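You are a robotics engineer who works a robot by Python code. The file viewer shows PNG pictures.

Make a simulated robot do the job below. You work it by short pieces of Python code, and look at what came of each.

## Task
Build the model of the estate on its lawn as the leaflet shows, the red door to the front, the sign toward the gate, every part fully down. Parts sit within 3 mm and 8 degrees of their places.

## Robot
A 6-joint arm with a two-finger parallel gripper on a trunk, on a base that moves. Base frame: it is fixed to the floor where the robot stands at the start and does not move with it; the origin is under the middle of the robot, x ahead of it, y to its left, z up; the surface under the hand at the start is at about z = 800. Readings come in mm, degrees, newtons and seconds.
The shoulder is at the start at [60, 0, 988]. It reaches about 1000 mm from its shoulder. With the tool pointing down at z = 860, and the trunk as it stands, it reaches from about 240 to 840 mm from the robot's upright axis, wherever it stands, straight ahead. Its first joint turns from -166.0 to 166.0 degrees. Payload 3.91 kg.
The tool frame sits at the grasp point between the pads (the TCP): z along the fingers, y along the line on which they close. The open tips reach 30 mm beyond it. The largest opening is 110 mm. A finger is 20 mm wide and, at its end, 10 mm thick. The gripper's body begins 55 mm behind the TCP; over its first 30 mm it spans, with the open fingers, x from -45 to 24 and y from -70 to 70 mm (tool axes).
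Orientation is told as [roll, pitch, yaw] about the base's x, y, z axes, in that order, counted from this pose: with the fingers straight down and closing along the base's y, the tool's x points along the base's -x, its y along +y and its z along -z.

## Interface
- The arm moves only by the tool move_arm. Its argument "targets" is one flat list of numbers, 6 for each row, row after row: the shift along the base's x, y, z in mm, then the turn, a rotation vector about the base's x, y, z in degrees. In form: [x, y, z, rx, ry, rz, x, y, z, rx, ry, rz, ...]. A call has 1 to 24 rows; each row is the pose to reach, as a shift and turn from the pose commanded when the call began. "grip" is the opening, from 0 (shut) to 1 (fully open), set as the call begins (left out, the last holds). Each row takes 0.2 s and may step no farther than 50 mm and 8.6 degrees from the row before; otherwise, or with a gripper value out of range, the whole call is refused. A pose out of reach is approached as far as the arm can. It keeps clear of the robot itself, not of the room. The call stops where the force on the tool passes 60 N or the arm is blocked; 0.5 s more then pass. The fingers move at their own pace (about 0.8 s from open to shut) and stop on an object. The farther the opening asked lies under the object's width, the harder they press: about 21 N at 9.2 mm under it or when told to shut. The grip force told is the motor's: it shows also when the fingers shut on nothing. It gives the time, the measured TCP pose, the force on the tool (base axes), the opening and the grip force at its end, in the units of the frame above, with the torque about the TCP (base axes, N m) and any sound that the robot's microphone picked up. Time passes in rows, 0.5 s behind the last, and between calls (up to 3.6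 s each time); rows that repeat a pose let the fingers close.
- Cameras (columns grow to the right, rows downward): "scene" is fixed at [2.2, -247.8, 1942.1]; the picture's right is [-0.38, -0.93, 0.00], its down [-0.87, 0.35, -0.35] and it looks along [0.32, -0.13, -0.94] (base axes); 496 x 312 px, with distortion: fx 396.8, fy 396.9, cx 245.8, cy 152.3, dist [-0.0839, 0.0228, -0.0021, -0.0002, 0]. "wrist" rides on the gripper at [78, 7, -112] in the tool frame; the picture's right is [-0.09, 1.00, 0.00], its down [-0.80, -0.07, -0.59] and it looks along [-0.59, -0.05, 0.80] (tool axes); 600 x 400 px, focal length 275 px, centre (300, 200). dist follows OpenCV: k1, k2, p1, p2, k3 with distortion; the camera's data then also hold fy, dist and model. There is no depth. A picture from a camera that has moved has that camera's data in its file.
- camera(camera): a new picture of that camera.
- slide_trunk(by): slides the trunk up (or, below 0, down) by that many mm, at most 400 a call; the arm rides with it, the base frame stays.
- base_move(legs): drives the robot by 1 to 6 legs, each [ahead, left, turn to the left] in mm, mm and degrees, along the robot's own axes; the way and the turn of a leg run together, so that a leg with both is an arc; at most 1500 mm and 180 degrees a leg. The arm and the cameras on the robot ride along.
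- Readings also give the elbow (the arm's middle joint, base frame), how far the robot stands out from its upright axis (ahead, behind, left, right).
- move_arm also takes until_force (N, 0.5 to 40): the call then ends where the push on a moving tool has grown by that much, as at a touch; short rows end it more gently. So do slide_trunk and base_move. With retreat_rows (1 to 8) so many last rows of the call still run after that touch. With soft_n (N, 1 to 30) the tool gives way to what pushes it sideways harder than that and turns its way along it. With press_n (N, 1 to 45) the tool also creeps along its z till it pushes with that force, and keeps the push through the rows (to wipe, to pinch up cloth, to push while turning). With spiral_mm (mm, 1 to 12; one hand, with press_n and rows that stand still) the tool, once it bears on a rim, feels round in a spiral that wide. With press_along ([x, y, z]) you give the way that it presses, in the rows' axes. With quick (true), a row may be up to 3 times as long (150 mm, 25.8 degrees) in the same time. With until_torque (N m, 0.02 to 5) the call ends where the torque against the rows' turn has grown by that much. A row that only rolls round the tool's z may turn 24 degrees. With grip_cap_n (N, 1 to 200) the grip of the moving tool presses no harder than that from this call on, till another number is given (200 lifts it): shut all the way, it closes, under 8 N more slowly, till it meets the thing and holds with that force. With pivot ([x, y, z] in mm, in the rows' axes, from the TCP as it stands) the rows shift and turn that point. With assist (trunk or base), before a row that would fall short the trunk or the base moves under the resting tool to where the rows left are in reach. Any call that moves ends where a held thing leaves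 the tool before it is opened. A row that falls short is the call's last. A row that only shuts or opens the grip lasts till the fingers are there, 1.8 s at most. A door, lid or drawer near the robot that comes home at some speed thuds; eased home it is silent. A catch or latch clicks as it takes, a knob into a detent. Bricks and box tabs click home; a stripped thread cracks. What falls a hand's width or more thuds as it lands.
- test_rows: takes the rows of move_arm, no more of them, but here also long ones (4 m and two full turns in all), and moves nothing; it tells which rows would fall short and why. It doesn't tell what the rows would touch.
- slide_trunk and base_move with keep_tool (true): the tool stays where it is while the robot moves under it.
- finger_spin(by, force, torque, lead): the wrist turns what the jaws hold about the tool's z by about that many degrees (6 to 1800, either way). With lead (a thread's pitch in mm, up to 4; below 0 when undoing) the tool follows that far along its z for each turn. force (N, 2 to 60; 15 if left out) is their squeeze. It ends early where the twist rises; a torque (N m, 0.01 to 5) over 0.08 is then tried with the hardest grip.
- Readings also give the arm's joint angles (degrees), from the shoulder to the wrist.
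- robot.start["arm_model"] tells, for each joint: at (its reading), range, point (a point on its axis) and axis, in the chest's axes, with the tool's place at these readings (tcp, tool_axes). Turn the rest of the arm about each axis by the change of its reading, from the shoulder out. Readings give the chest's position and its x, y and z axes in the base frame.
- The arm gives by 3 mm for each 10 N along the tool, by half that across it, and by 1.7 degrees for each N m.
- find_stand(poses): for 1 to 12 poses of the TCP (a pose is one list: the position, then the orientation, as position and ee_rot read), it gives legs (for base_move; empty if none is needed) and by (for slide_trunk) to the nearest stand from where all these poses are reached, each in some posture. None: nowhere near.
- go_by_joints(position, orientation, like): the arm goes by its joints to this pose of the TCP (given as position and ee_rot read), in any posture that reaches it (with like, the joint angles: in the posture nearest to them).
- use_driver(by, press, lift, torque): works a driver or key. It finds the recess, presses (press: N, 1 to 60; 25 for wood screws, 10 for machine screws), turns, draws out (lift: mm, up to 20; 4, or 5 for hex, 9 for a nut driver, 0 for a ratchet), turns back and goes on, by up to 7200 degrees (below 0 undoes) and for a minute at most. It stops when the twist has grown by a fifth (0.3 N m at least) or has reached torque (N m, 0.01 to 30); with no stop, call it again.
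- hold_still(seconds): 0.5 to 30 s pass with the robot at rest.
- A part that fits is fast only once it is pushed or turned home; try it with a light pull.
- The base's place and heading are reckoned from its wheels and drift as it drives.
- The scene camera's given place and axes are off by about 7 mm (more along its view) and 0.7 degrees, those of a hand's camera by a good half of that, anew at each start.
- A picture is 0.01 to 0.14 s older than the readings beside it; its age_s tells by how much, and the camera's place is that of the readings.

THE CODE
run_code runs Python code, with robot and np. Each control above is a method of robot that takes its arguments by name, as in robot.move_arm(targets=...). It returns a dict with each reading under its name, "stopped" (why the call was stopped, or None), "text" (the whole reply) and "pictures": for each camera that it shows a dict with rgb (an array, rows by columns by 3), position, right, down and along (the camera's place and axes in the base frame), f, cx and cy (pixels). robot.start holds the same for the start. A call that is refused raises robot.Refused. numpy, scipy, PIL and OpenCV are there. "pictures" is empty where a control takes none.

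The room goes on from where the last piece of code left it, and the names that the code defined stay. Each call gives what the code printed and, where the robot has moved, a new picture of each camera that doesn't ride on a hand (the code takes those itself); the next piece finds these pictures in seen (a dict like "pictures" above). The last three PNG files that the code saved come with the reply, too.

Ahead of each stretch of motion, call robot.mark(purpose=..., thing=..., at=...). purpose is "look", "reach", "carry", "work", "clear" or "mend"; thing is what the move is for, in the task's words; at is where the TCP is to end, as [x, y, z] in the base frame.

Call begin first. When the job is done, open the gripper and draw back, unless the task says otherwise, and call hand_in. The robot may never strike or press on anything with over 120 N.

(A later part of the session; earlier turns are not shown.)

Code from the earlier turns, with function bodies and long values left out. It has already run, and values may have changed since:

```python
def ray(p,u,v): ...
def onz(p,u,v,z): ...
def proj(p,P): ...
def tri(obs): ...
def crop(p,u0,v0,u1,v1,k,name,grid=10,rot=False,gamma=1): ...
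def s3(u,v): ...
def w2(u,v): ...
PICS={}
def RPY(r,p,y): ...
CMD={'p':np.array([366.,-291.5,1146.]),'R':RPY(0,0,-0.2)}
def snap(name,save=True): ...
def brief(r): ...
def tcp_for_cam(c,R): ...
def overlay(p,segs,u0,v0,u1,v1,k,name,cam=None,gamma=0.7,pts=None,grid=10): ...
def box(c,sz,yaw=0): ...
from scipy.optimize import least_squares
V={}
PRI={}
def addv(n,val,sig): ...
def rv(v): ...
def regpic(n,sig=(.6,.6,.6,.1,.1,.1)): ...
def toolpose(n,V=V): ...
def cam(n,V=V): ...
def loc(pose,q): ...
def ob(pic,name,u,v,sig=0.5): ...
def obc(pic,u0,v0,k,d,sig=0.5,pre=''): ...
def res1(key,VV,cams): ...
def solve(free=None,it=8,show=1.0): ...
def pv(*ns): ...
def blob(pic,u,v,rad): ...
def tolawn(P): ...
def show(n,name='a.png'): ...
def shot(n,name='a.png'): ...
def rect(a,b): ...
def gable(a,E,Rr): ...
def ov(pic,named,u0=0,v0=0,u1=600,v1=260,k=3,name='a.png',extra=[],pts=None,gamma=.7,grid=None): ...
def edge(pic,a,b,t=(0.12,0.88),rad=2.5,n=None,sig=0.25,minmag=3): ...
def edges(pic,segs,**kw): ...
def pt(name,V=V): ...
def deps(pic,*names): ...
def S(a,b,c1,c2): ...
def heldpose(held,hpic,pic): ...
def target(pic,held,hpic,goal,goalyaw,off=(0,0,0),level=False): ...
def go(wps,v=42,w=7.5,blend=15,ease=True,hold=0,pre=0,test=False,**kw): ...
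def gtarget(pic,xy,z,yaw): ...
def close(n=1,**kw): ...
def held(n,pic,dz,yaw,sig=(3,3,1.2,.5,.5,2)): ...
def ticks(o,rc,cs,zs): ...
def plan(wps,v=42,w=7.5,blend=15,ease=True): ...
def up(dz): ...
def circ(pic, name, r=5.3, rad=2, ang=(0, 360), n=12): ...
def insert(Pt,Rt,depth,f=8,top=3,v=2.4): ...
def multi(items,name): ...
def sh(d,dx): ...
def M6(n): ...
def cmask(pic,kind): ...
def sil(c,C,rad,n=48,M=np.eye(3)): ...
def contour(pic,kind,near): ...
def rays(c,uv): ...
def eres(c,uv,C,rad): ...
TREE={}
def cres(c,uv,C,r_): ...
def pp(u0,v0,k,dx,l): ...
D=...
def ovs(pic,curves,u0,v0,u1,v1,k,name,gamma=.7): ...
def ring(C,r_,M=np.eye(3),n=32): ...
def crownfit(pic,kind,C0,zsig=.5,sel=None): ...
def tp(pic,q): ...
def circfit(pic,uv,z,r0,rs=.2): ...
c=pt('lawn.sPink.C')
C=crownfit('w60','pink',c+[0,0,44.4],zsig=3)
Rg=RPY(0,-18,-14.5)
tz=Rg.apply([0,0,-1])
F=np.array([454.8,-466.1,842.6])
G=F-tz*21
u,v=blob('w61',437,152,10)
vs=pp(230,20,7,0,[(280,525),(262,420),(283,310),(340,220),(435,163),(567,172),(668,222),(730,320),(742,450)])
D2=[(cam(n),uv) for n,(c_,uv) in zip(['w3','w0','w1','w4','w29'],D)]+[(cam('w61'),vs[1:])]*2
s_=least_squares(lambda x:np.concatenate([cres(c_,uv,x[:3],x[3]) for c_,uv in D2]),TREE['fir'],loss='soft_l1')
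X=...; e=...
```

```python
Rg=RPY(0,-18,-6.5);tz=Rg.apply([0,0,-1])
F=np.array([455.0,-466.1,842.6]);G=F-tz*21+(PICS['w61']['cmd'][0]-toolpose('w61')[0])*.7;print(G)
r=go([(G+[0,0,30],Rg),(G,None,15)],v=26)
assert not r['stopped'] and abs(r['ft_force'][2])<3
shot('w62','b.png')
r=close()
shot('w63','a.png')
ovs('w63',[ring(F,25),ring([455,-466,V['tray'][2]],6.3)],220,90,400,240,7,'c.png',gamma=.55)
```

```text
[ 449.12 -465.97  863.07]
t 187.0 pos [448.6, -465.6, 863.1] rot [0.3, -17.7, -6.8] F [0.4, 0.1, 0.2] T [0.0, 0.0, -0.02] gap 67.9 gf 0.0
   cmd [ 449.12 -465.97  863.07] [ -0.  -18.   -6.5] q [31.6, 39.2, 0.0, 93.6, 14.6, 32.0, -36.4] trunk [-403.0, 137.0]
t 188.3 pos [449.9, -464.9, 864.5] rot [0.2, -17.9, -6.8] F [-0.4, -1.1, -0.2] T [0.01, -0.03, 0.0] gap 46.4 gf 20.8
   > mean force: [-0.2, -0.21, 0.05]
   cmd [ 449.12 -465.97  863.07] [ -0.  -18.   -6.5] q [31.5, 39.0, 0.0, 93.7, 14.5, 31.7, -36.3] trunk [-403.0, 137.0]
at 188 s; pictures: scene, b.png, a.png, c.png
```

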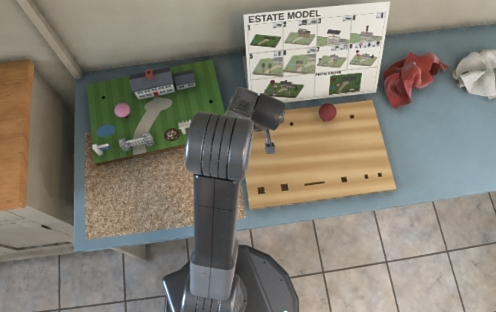

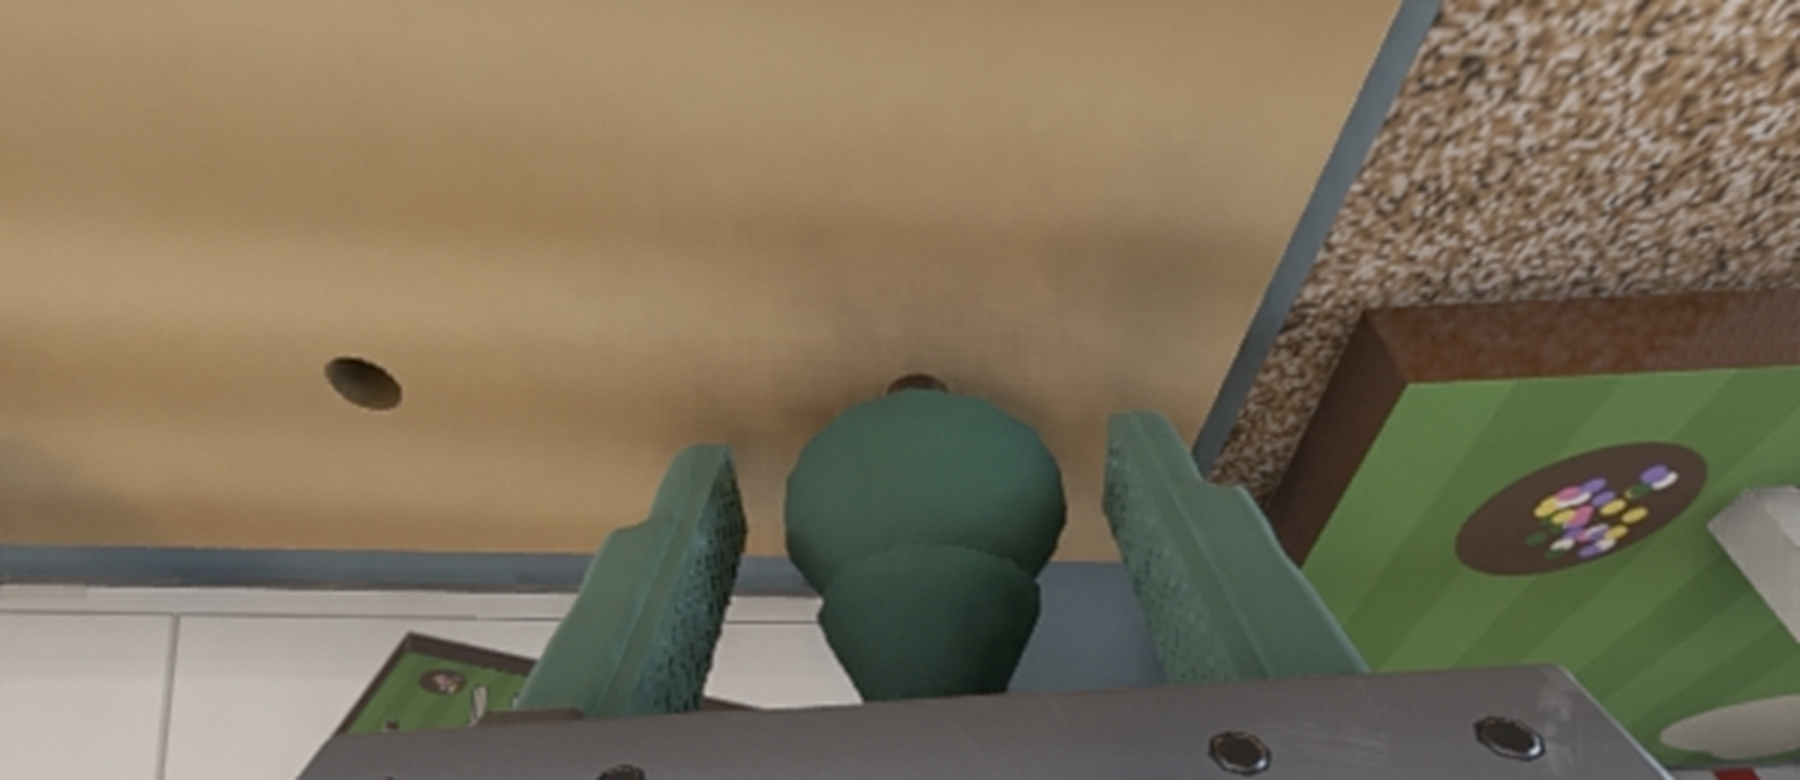

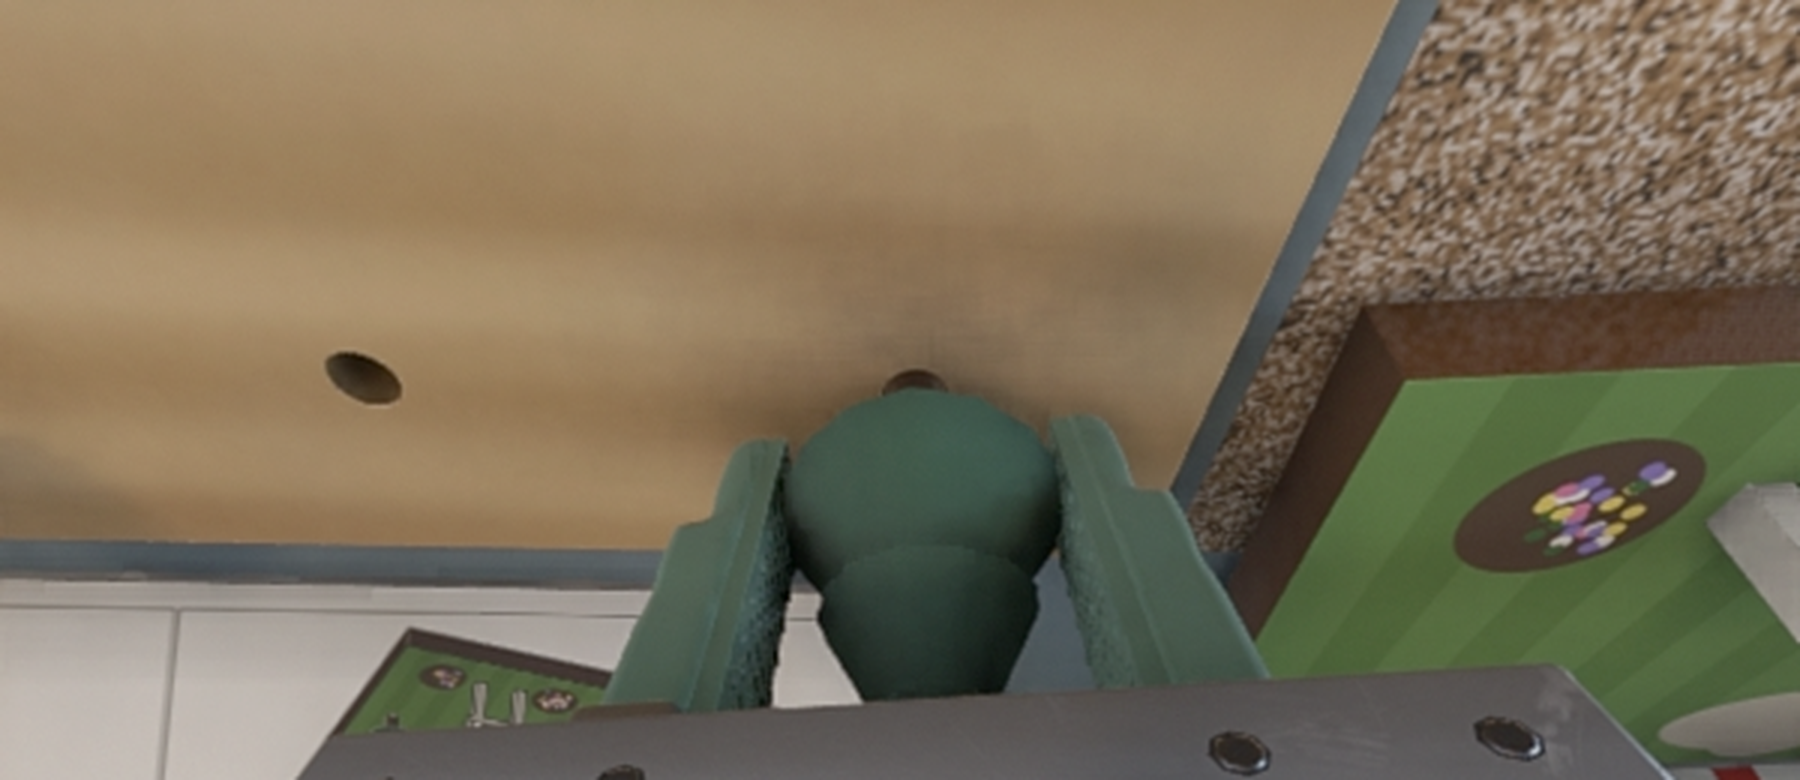

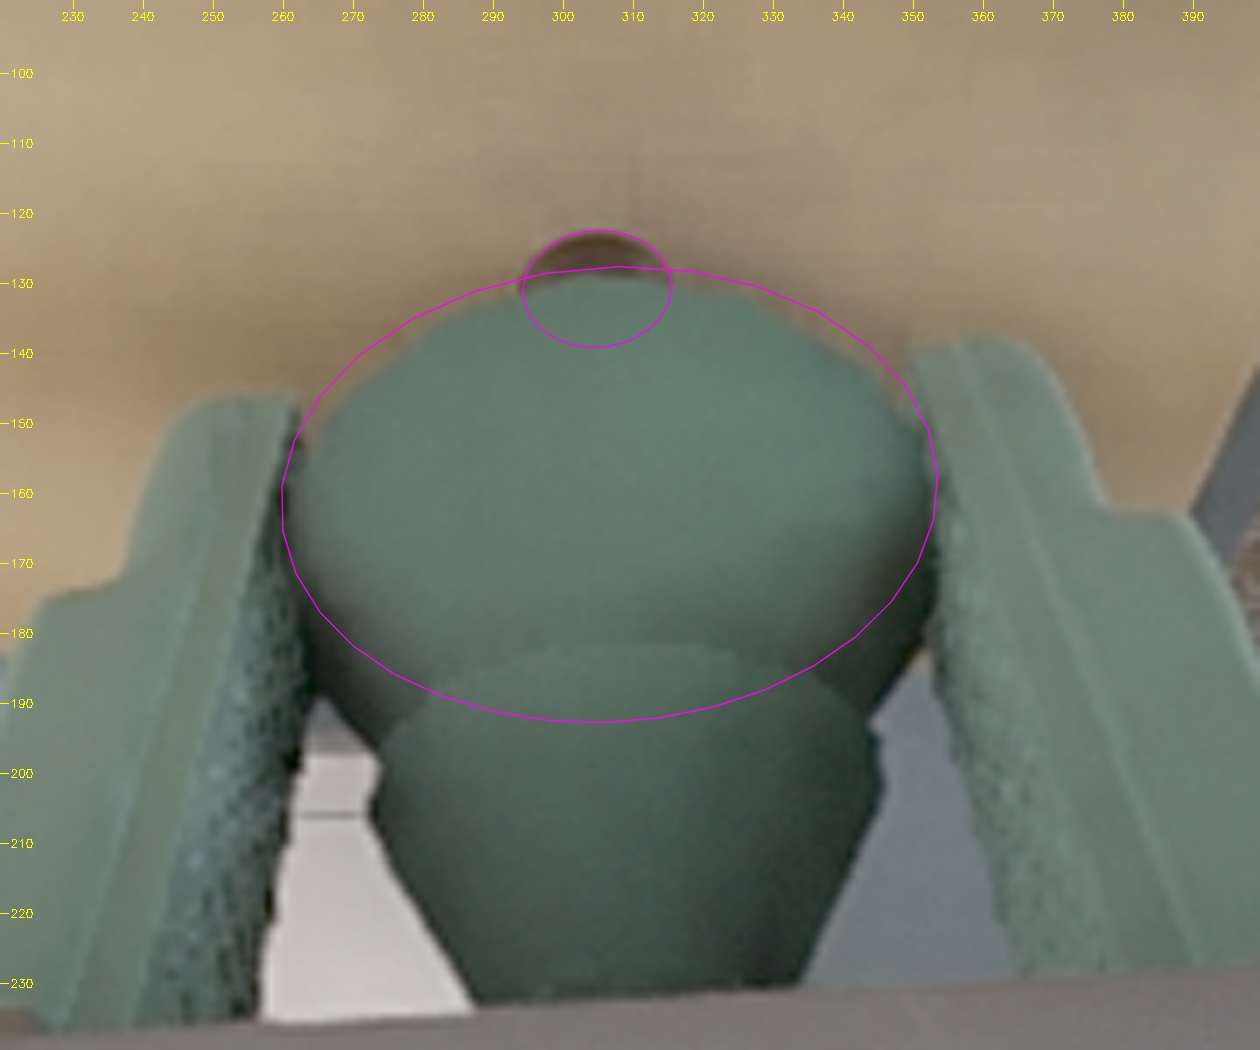

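```python
c=pt('lawn.sGreen.C');Q=CMD['p']+c-[455,-466.1,V['tray'][2]];print(c,Q)
robot.mark(purpose='carry',thing='the fir tree',at=[float(x) for x in Q])
r=go([(up(22),None,10),(up(62)+[3,2,0],None,25),(Q+[-4,-3,55],None),(Q+[0,0,29],None,20)],blend=12,v=38)
shot('w64','a.png')
ovs('w64',[ring(c,6.3)],275,80,335,135,18,'b.png')
```

```text
[ 592.1  -360.74  824.71] [ 586.21 -360.61  872.24]
t 191.0 pos [586.4, -360.2, 901.8] rot [0.1, -17.9, -6.8] F [0.1, 0.4, 0.0] T [0.01, 0.01, -0.03] gap 46.4 gf 20.9
   cmd [ 586.21 -360.61  901.24] [ -0.  -18.   -6.5] q [13.6, 41.6, 0.0, 82.1, 3.7, 38.6, -9.6] trunk [-403.0, 137.0]
at 191 s; pictures: scene, a.png, b.png
```

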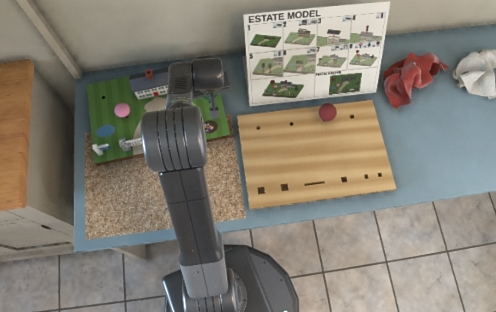

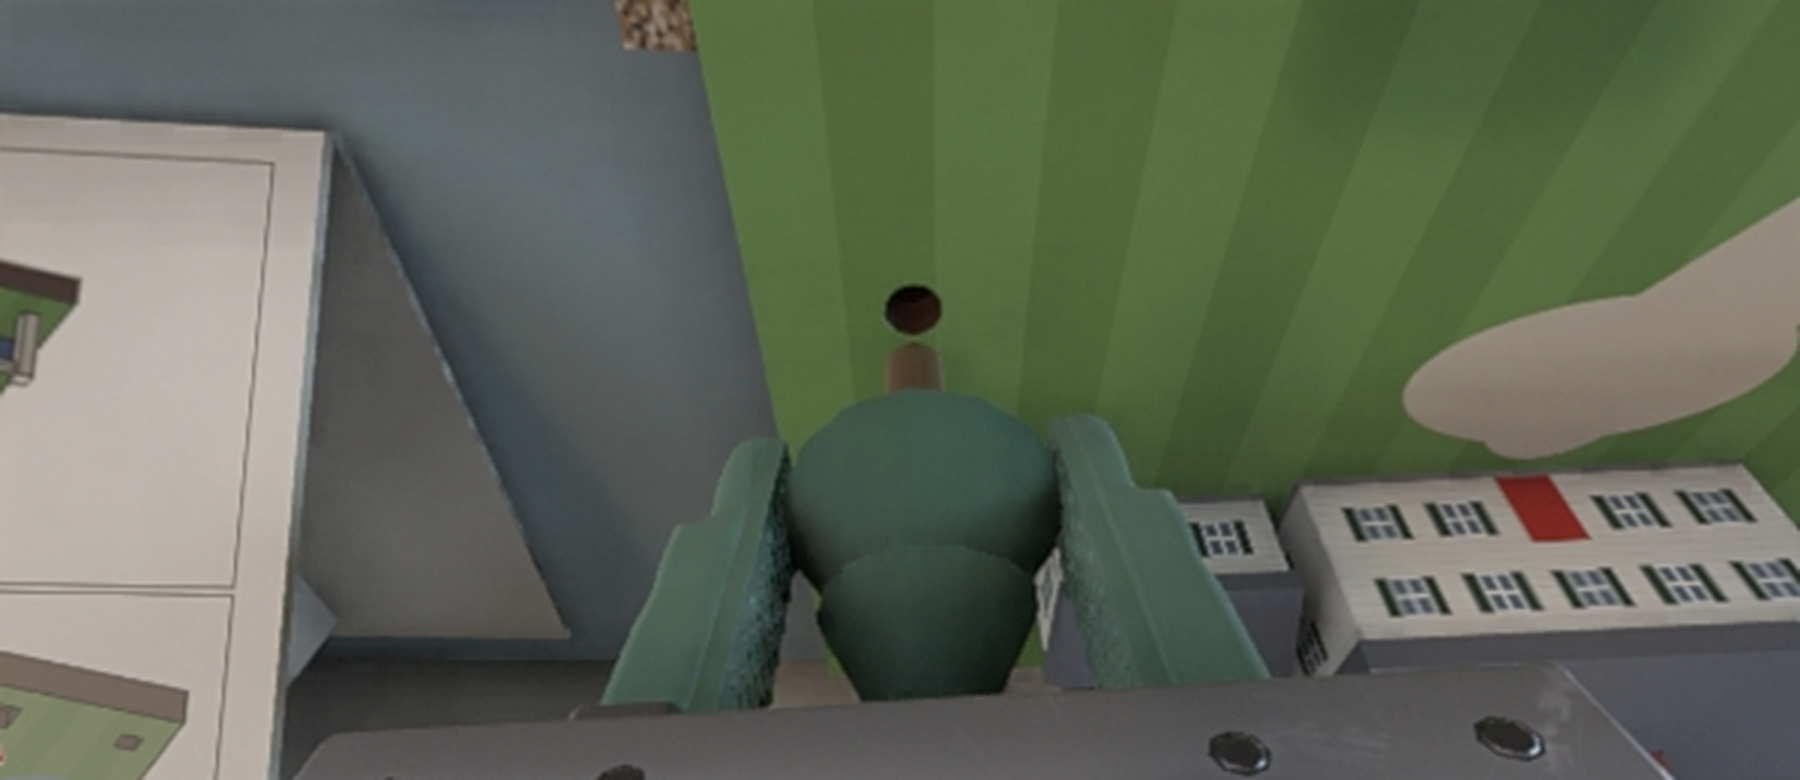

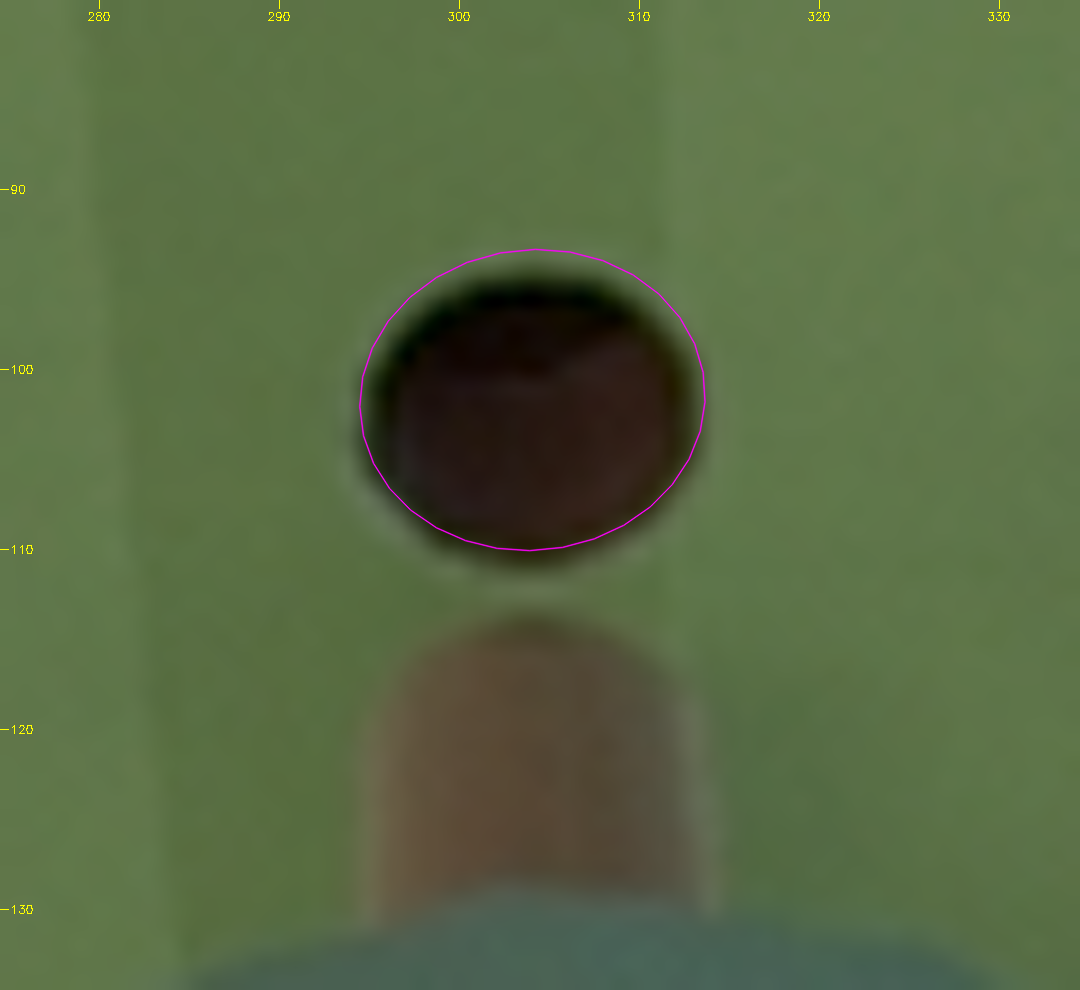

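```python
for n in ('w63','w64'): PRI['d_'+n][1][:3]=.8
edges('w64',[S('lawn','la','FR','BR')],t=(.25,.5),rad=3)
edges('w64',[S('lawn','sH','FR','FL')],t=(.1,.9),rad=2)
edges('w63',[S('lawn','la','FR','FL')],t=(.02,.14),rad=3);edges('w63',[S('lawn','la','FR','BR')],t=(.02,.2),rad=3)
edges('w63',[S('tray','tr','BL','FL')],t=(.17,.35),rad=3);edges('w63',[S('tray','tr','BL','BR')],t=(.3,.55),rad=3)
u,v=blob('w64',304,103,10.5);ob('w64','lawn.sGreen.C',275+532/18-.5,80+424/18-.5,.3)
solve(show=2.3);pv('d_w63','d_w64','sGreen')
L=toolpose('w63')[0][2]-V['tray'][2]+12;P,T=toolpose('w64');print('L',L,P)
H=circfit('w64',pp(275,80,18,0,[(360,420),(385,345),(450,292),(530,272),(620,290),(680,340),(704,415),(680,490),(615,550),(530,576),(440,552),(380,490)]),V['lawn'][2],6.3)
B=circfit('w64',pp(275,80,18,0,[(362,745),(385,680),(445,632),(530,609),(610,627),(672,672),(703,735)]),P[2]-L,6.0)
H0=circfit('w63',pp(220,90,7,0,[(517,287),(535,255),(565,237),(598,231),(635,240),(662,260)]),V['tray'][2],6.3)
print(H-B,'trunk rel TCP',B-P,'tray hole rel TCP',H0-toolpose('w63')[0])
```

```text
rms 0.5406551875385698
d_w63 [-0.06  0.3  -0.08  0.06  0.   -0.05] +- [0.56 0.39 0.49 0.08 0.1  0.08]
d_w64 [-0.19  0.43 -0.63 -0.03  0.01  0.02] +- [0.53 0.32 0.57 0.09 0.1  0.09]
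sGreen [   9.      9.      0.    -15.03 -174.97] +- [3.   3.   0.   0.34 0.29]
L 59.59802668567886 [ 586.01 -360.29  900.65]
circle [ 592.43 -360.47    6.3 ] [-0.   0.   0.   0.   0.   0.  -0.  -0.1 -0.   0.2  0.  -0.1  0. ]
circle [ 593.95 -361.37    5.97] [-0.1  0.   0.   0.1 -0.1 -0.1  0.1 -0. ]
circle [ 454.93 -465.91    6.41] [ 0.1 -0.  -0.1  0.  -0.   0.1  0.1]
[ -1.52   0.9  -16.44] trunk rel TCP [  7.93  -1.08 -59.6 ] tray hole rel TCP [  5.59  -0.73 -47.6 ]
at 191 s; pictures: none, as the robot has not moved
```

```python
Pt=CMD['p']+[0.3,0.85,-16.9]
r=insert(Pt,None,12.5,f=6,v=2.2)
shot('w65','a.png')
ovs('w65',[ring(pt('lawn.sGreen.C'),6.3)],220,90,400,240,7,'b.png',gamma=.55)
```

```text
t 194.2 pos [587.0, -360.6, 872.7] rot [0.1, -17.9, -6.8] F [0.2, -0.4, 0.1] T [-0.03, -0.02, -0.05] gap 46.4 gf 21.0
   > stopped in row 14: the force on the tool changed by as much as was asked; the commanded pose now lies on the row's line, as far along as the tool got
   cmd [ 586.51 -359.76  871.9 ] [ -0.  -18.   -6.5] q [13.5, 44.3, 0.0, 83.1, 4.0, 34.8, -9.9] trunk [-403.0, 137.0]
sank 12.445550946899175
at 194 s; pictures: scene, a.png, b.png
```

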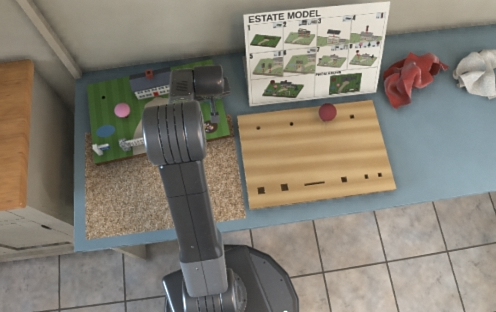

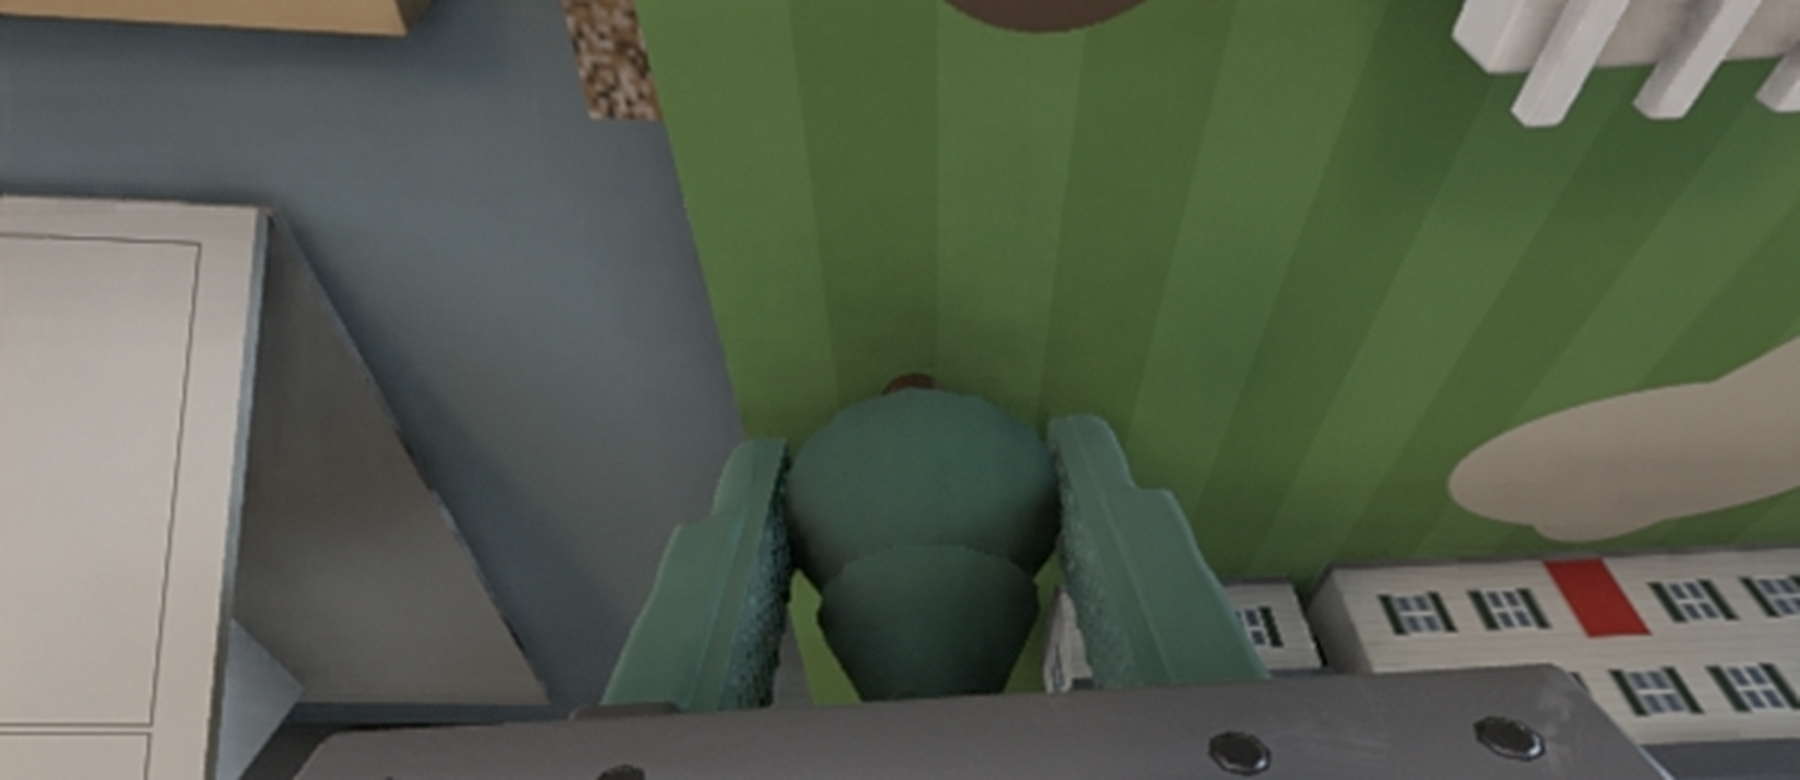

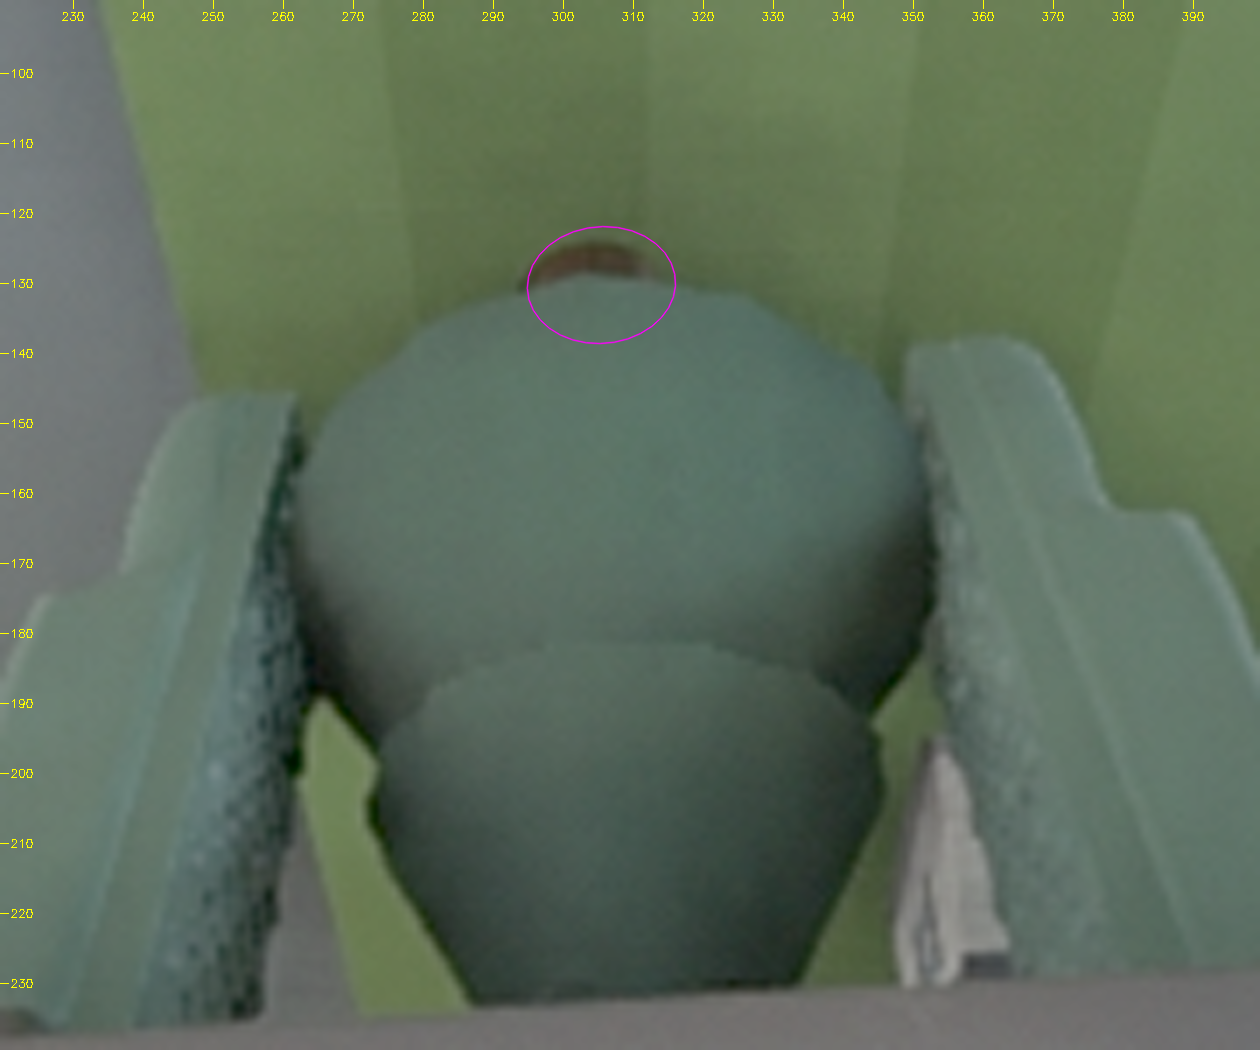

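```python
robot.mark(purpose='clear',thing='the fir tree',at=[583,-360,972])
r=go([(up(100)+[-3,0,0],None)],grip=72/110,pre=2,v=32)
shot('w66','b.png')
c=pt('lawn.sGreen.C')
ovs('w66',[ring(c+[0,0,27],24.5),ring(c+[0,0,96.7],1)],0,0,600,260,3,'b.png',gamma=.6)
c=TREE['red']
robot.mark(purpose='reach',thing='the red tree',at=[float(c[0]),float(c[1]),861])
r=go([([470,-480,978],(0,-8,-10)),([c[0]+4,c[1]+12,972],(0,0,-14.5)),([c[0]+.7,c[1]-.3,942],None,28)],blend=16,v=45)
shot('w67','a.png')
ovs('w67',[sil(cam('w67'),c[:3],c[3:])],230,70,390,190,8,'c.png')
```

```text
t 196.5 pos [583.2, -360.1, 972.5] rot [0.2, -17.9, -6.9] F [0.3, -0.1, 0.1] T [-0.01, 0.01, 0.0] gap 72.3 gf 0.0
   cmd [ 583.51 -359.76  971.9 ] [ -0.  -18.   -6.5] q [13.6, 35.5, 0.0, 78.9, 3.1, 47.8, -8.8] trunk [-403.0, 137.0]
t 199.1 pos [400.8, -669.6, 942.2] rot [0.1, 0.1, -14.3] F [-0.1, 0.0, -0.3] T [-0.01, -0.01, 0.0] gap 72.3 gf 0.2
   cmd [ 401.99 -669.44  942.  ] [  0.    0.  -14.5] q [47.8, 48.8, 0.0, 59.3, 0.0, 71.7, -33.7] trunk [-403.0, 137.0]
at 199 s; pictures: scene, b.png, a.png, c.png
```

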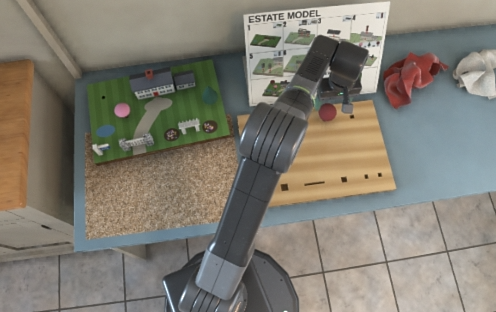

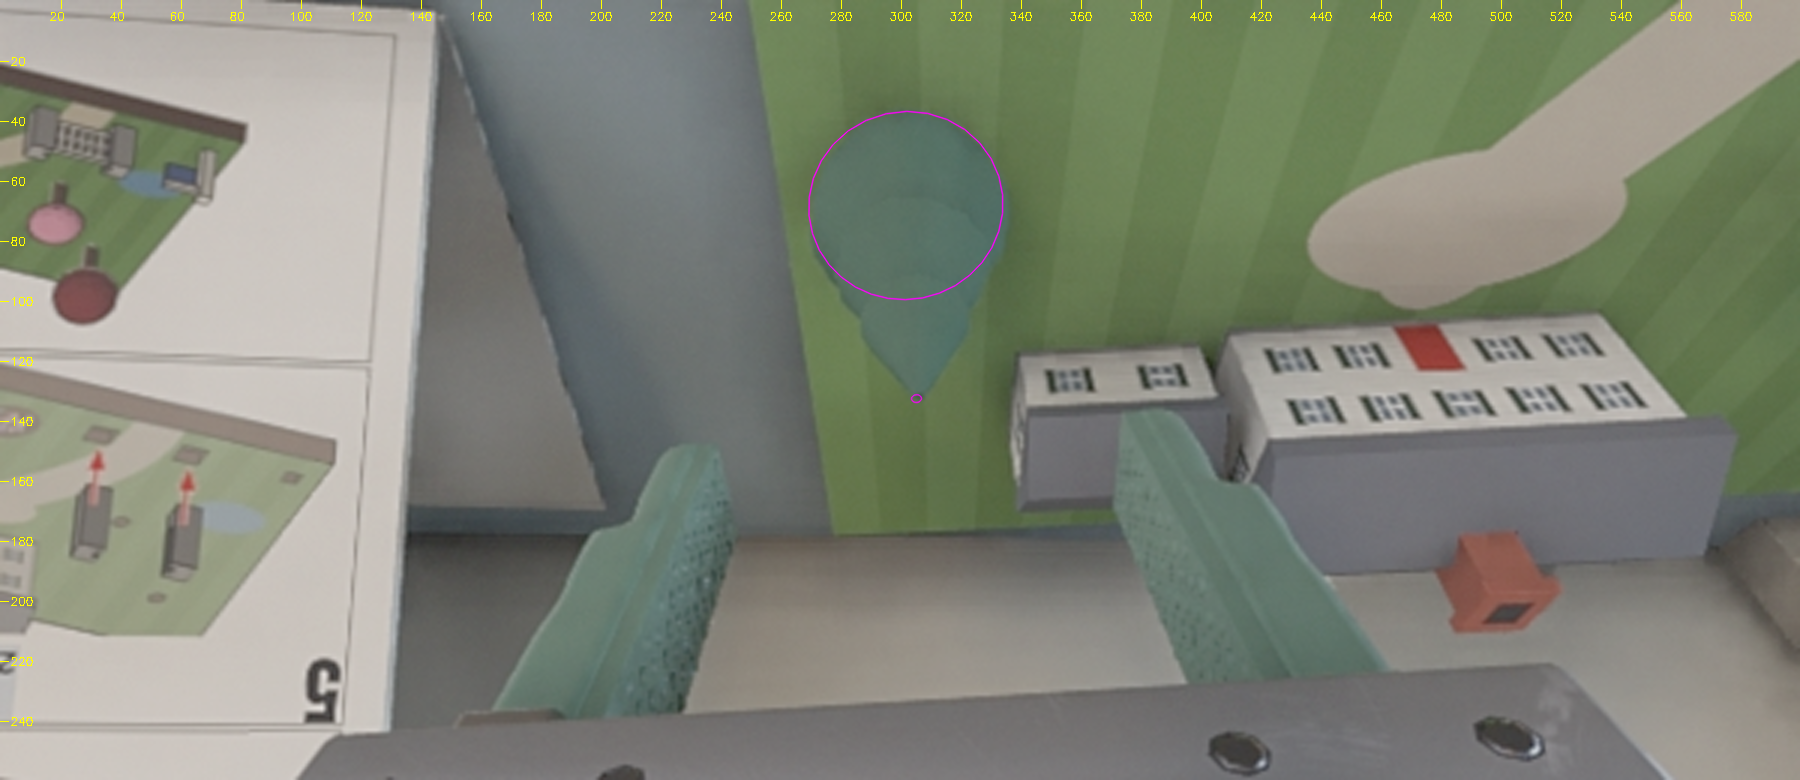

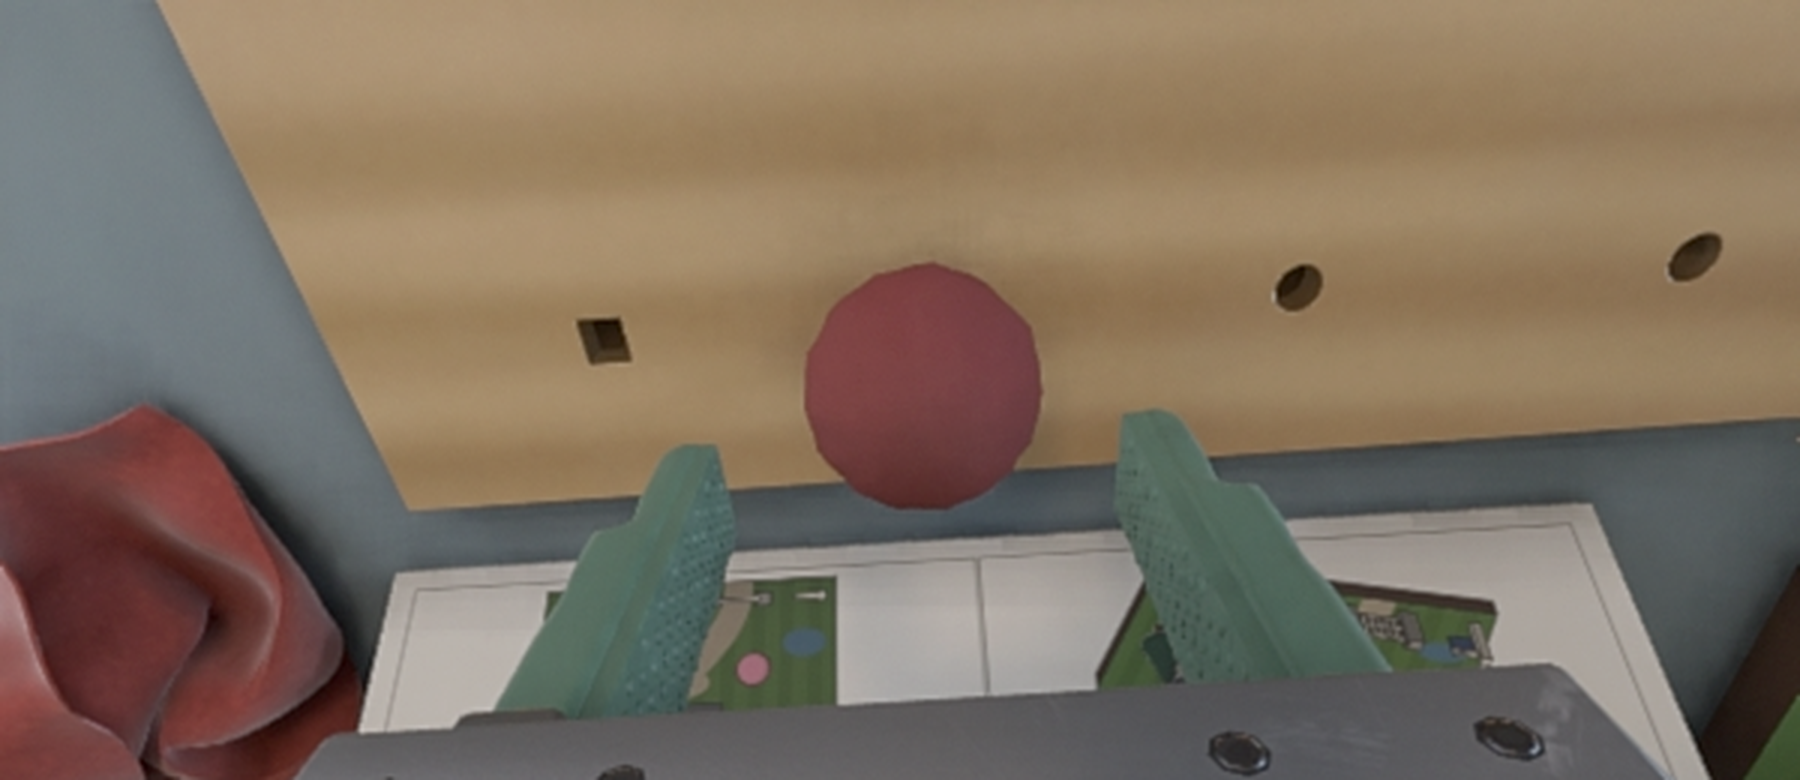

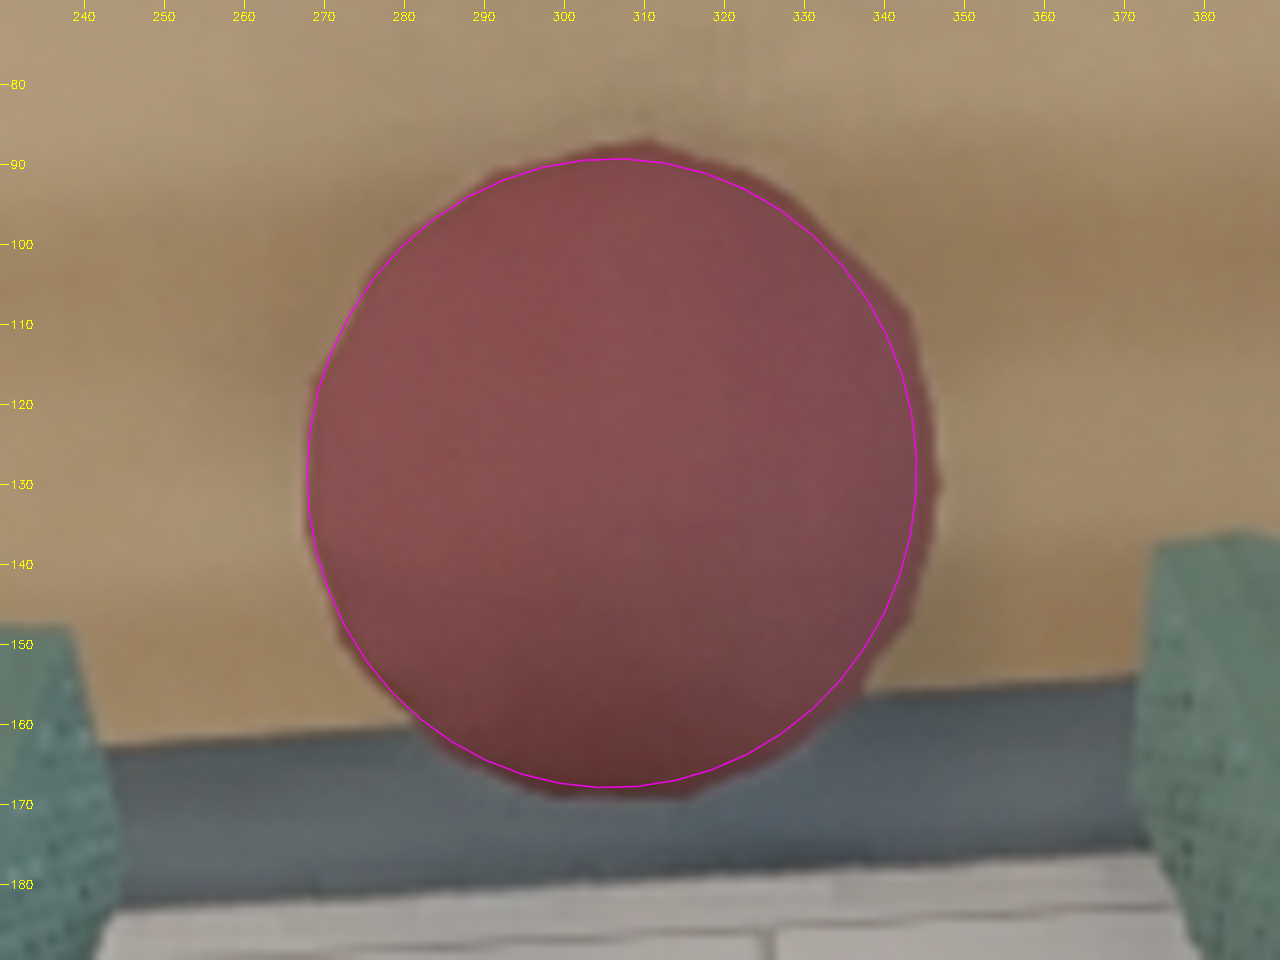

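```python
C=crownfit('w67','red',TREE['red'][:3])
Pt,Rt=gtarget('w67',C,860.5,-14.5)
r=go([(Pt,None)],v=26)
assert not r['stopped'] and abs(r['ft_force'][2])<3
shot('w68','a.png')
r=close()
shot('w69','a.png')
assert 47<r['finger_gap']<56
c=pt('lawn.sRed.C');print(c)
robot.mark(purpose='carry',thing='the red tree',at=[float(c[0]),float(c[1]),870])
r=go([(up(22),None,10),(up(60),None,30)],blend=10,v=30)
shot('w70','a.png')
multi([('w68',240,110,380,240,4),('w69',240,110,380,240,4),('w70',240,95,380,240,4)],'b.png')
multi([('w68',285,115,325,160,14),('w69',285,115,325,160,14),('w70',285,95,325,160,14)],'c.png')
```

```text
crown [ 401.96 -668.27  870.49    0.01] med 0.3307196829266241
cmd-actual [0.55 0.29 0.45] dyaw 0.13646272367072854 -> [ 402.51 -667.98  860.95]
t 200.4 pos [403.3, -667.1, 861.0] rot [0.1, 0.1, -14.3] F [0.3, -0.1, 0.1] T [0.02, 0.0, -0.02] gap 72.3 gf 0.0
   cmd [ 402.51 -667.98  860.95] [  0.    0.  -14.5] q [47.5, 54.5, 0.0, 63.1, 0.0, 62.3, -33.4] trunk [-403.0, 137.0]
t 201.8 pos [403.0, -667.2, 861.2] rot [0.1, 0.1, -14.3] F [-0.2, 0.7, 0.5] T [-0.04, -0.01, -0.01] gap 52.2 gf 20.7
   > mean force: [-0.07, 0.1, 0.0]
   cmd [ 402.51 -667.98  860.95] [  0.    0.  -14.5] q [47.5, 54.6, 0.0, 63.0, 0.0, 62.5, -33.4] trunk [-403.0, 137.0]
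[738.87 -44.8  824.61]
t 203.2 pos [402.4, -667.0, 921.7] rot [0.2, 0.1, -14.3] F [-0.6, -0.6, -0.8] T [0.03, -0.03, 0.0] gap 52.2 gf 21.0
   cmd [ 402.51 -667.98  920.95] [  0.    0.  -14.5] q [47.5, 50.0, 0.0, 60.8, 0.0, 69.3, -33.4] trunk [-403.0, 137.0]
x offsets [   0  560 1120 1680]
x offsets [   0  560 1120 1680]
at 203 s; pictures: scene, a.png, b.png, c.png
```

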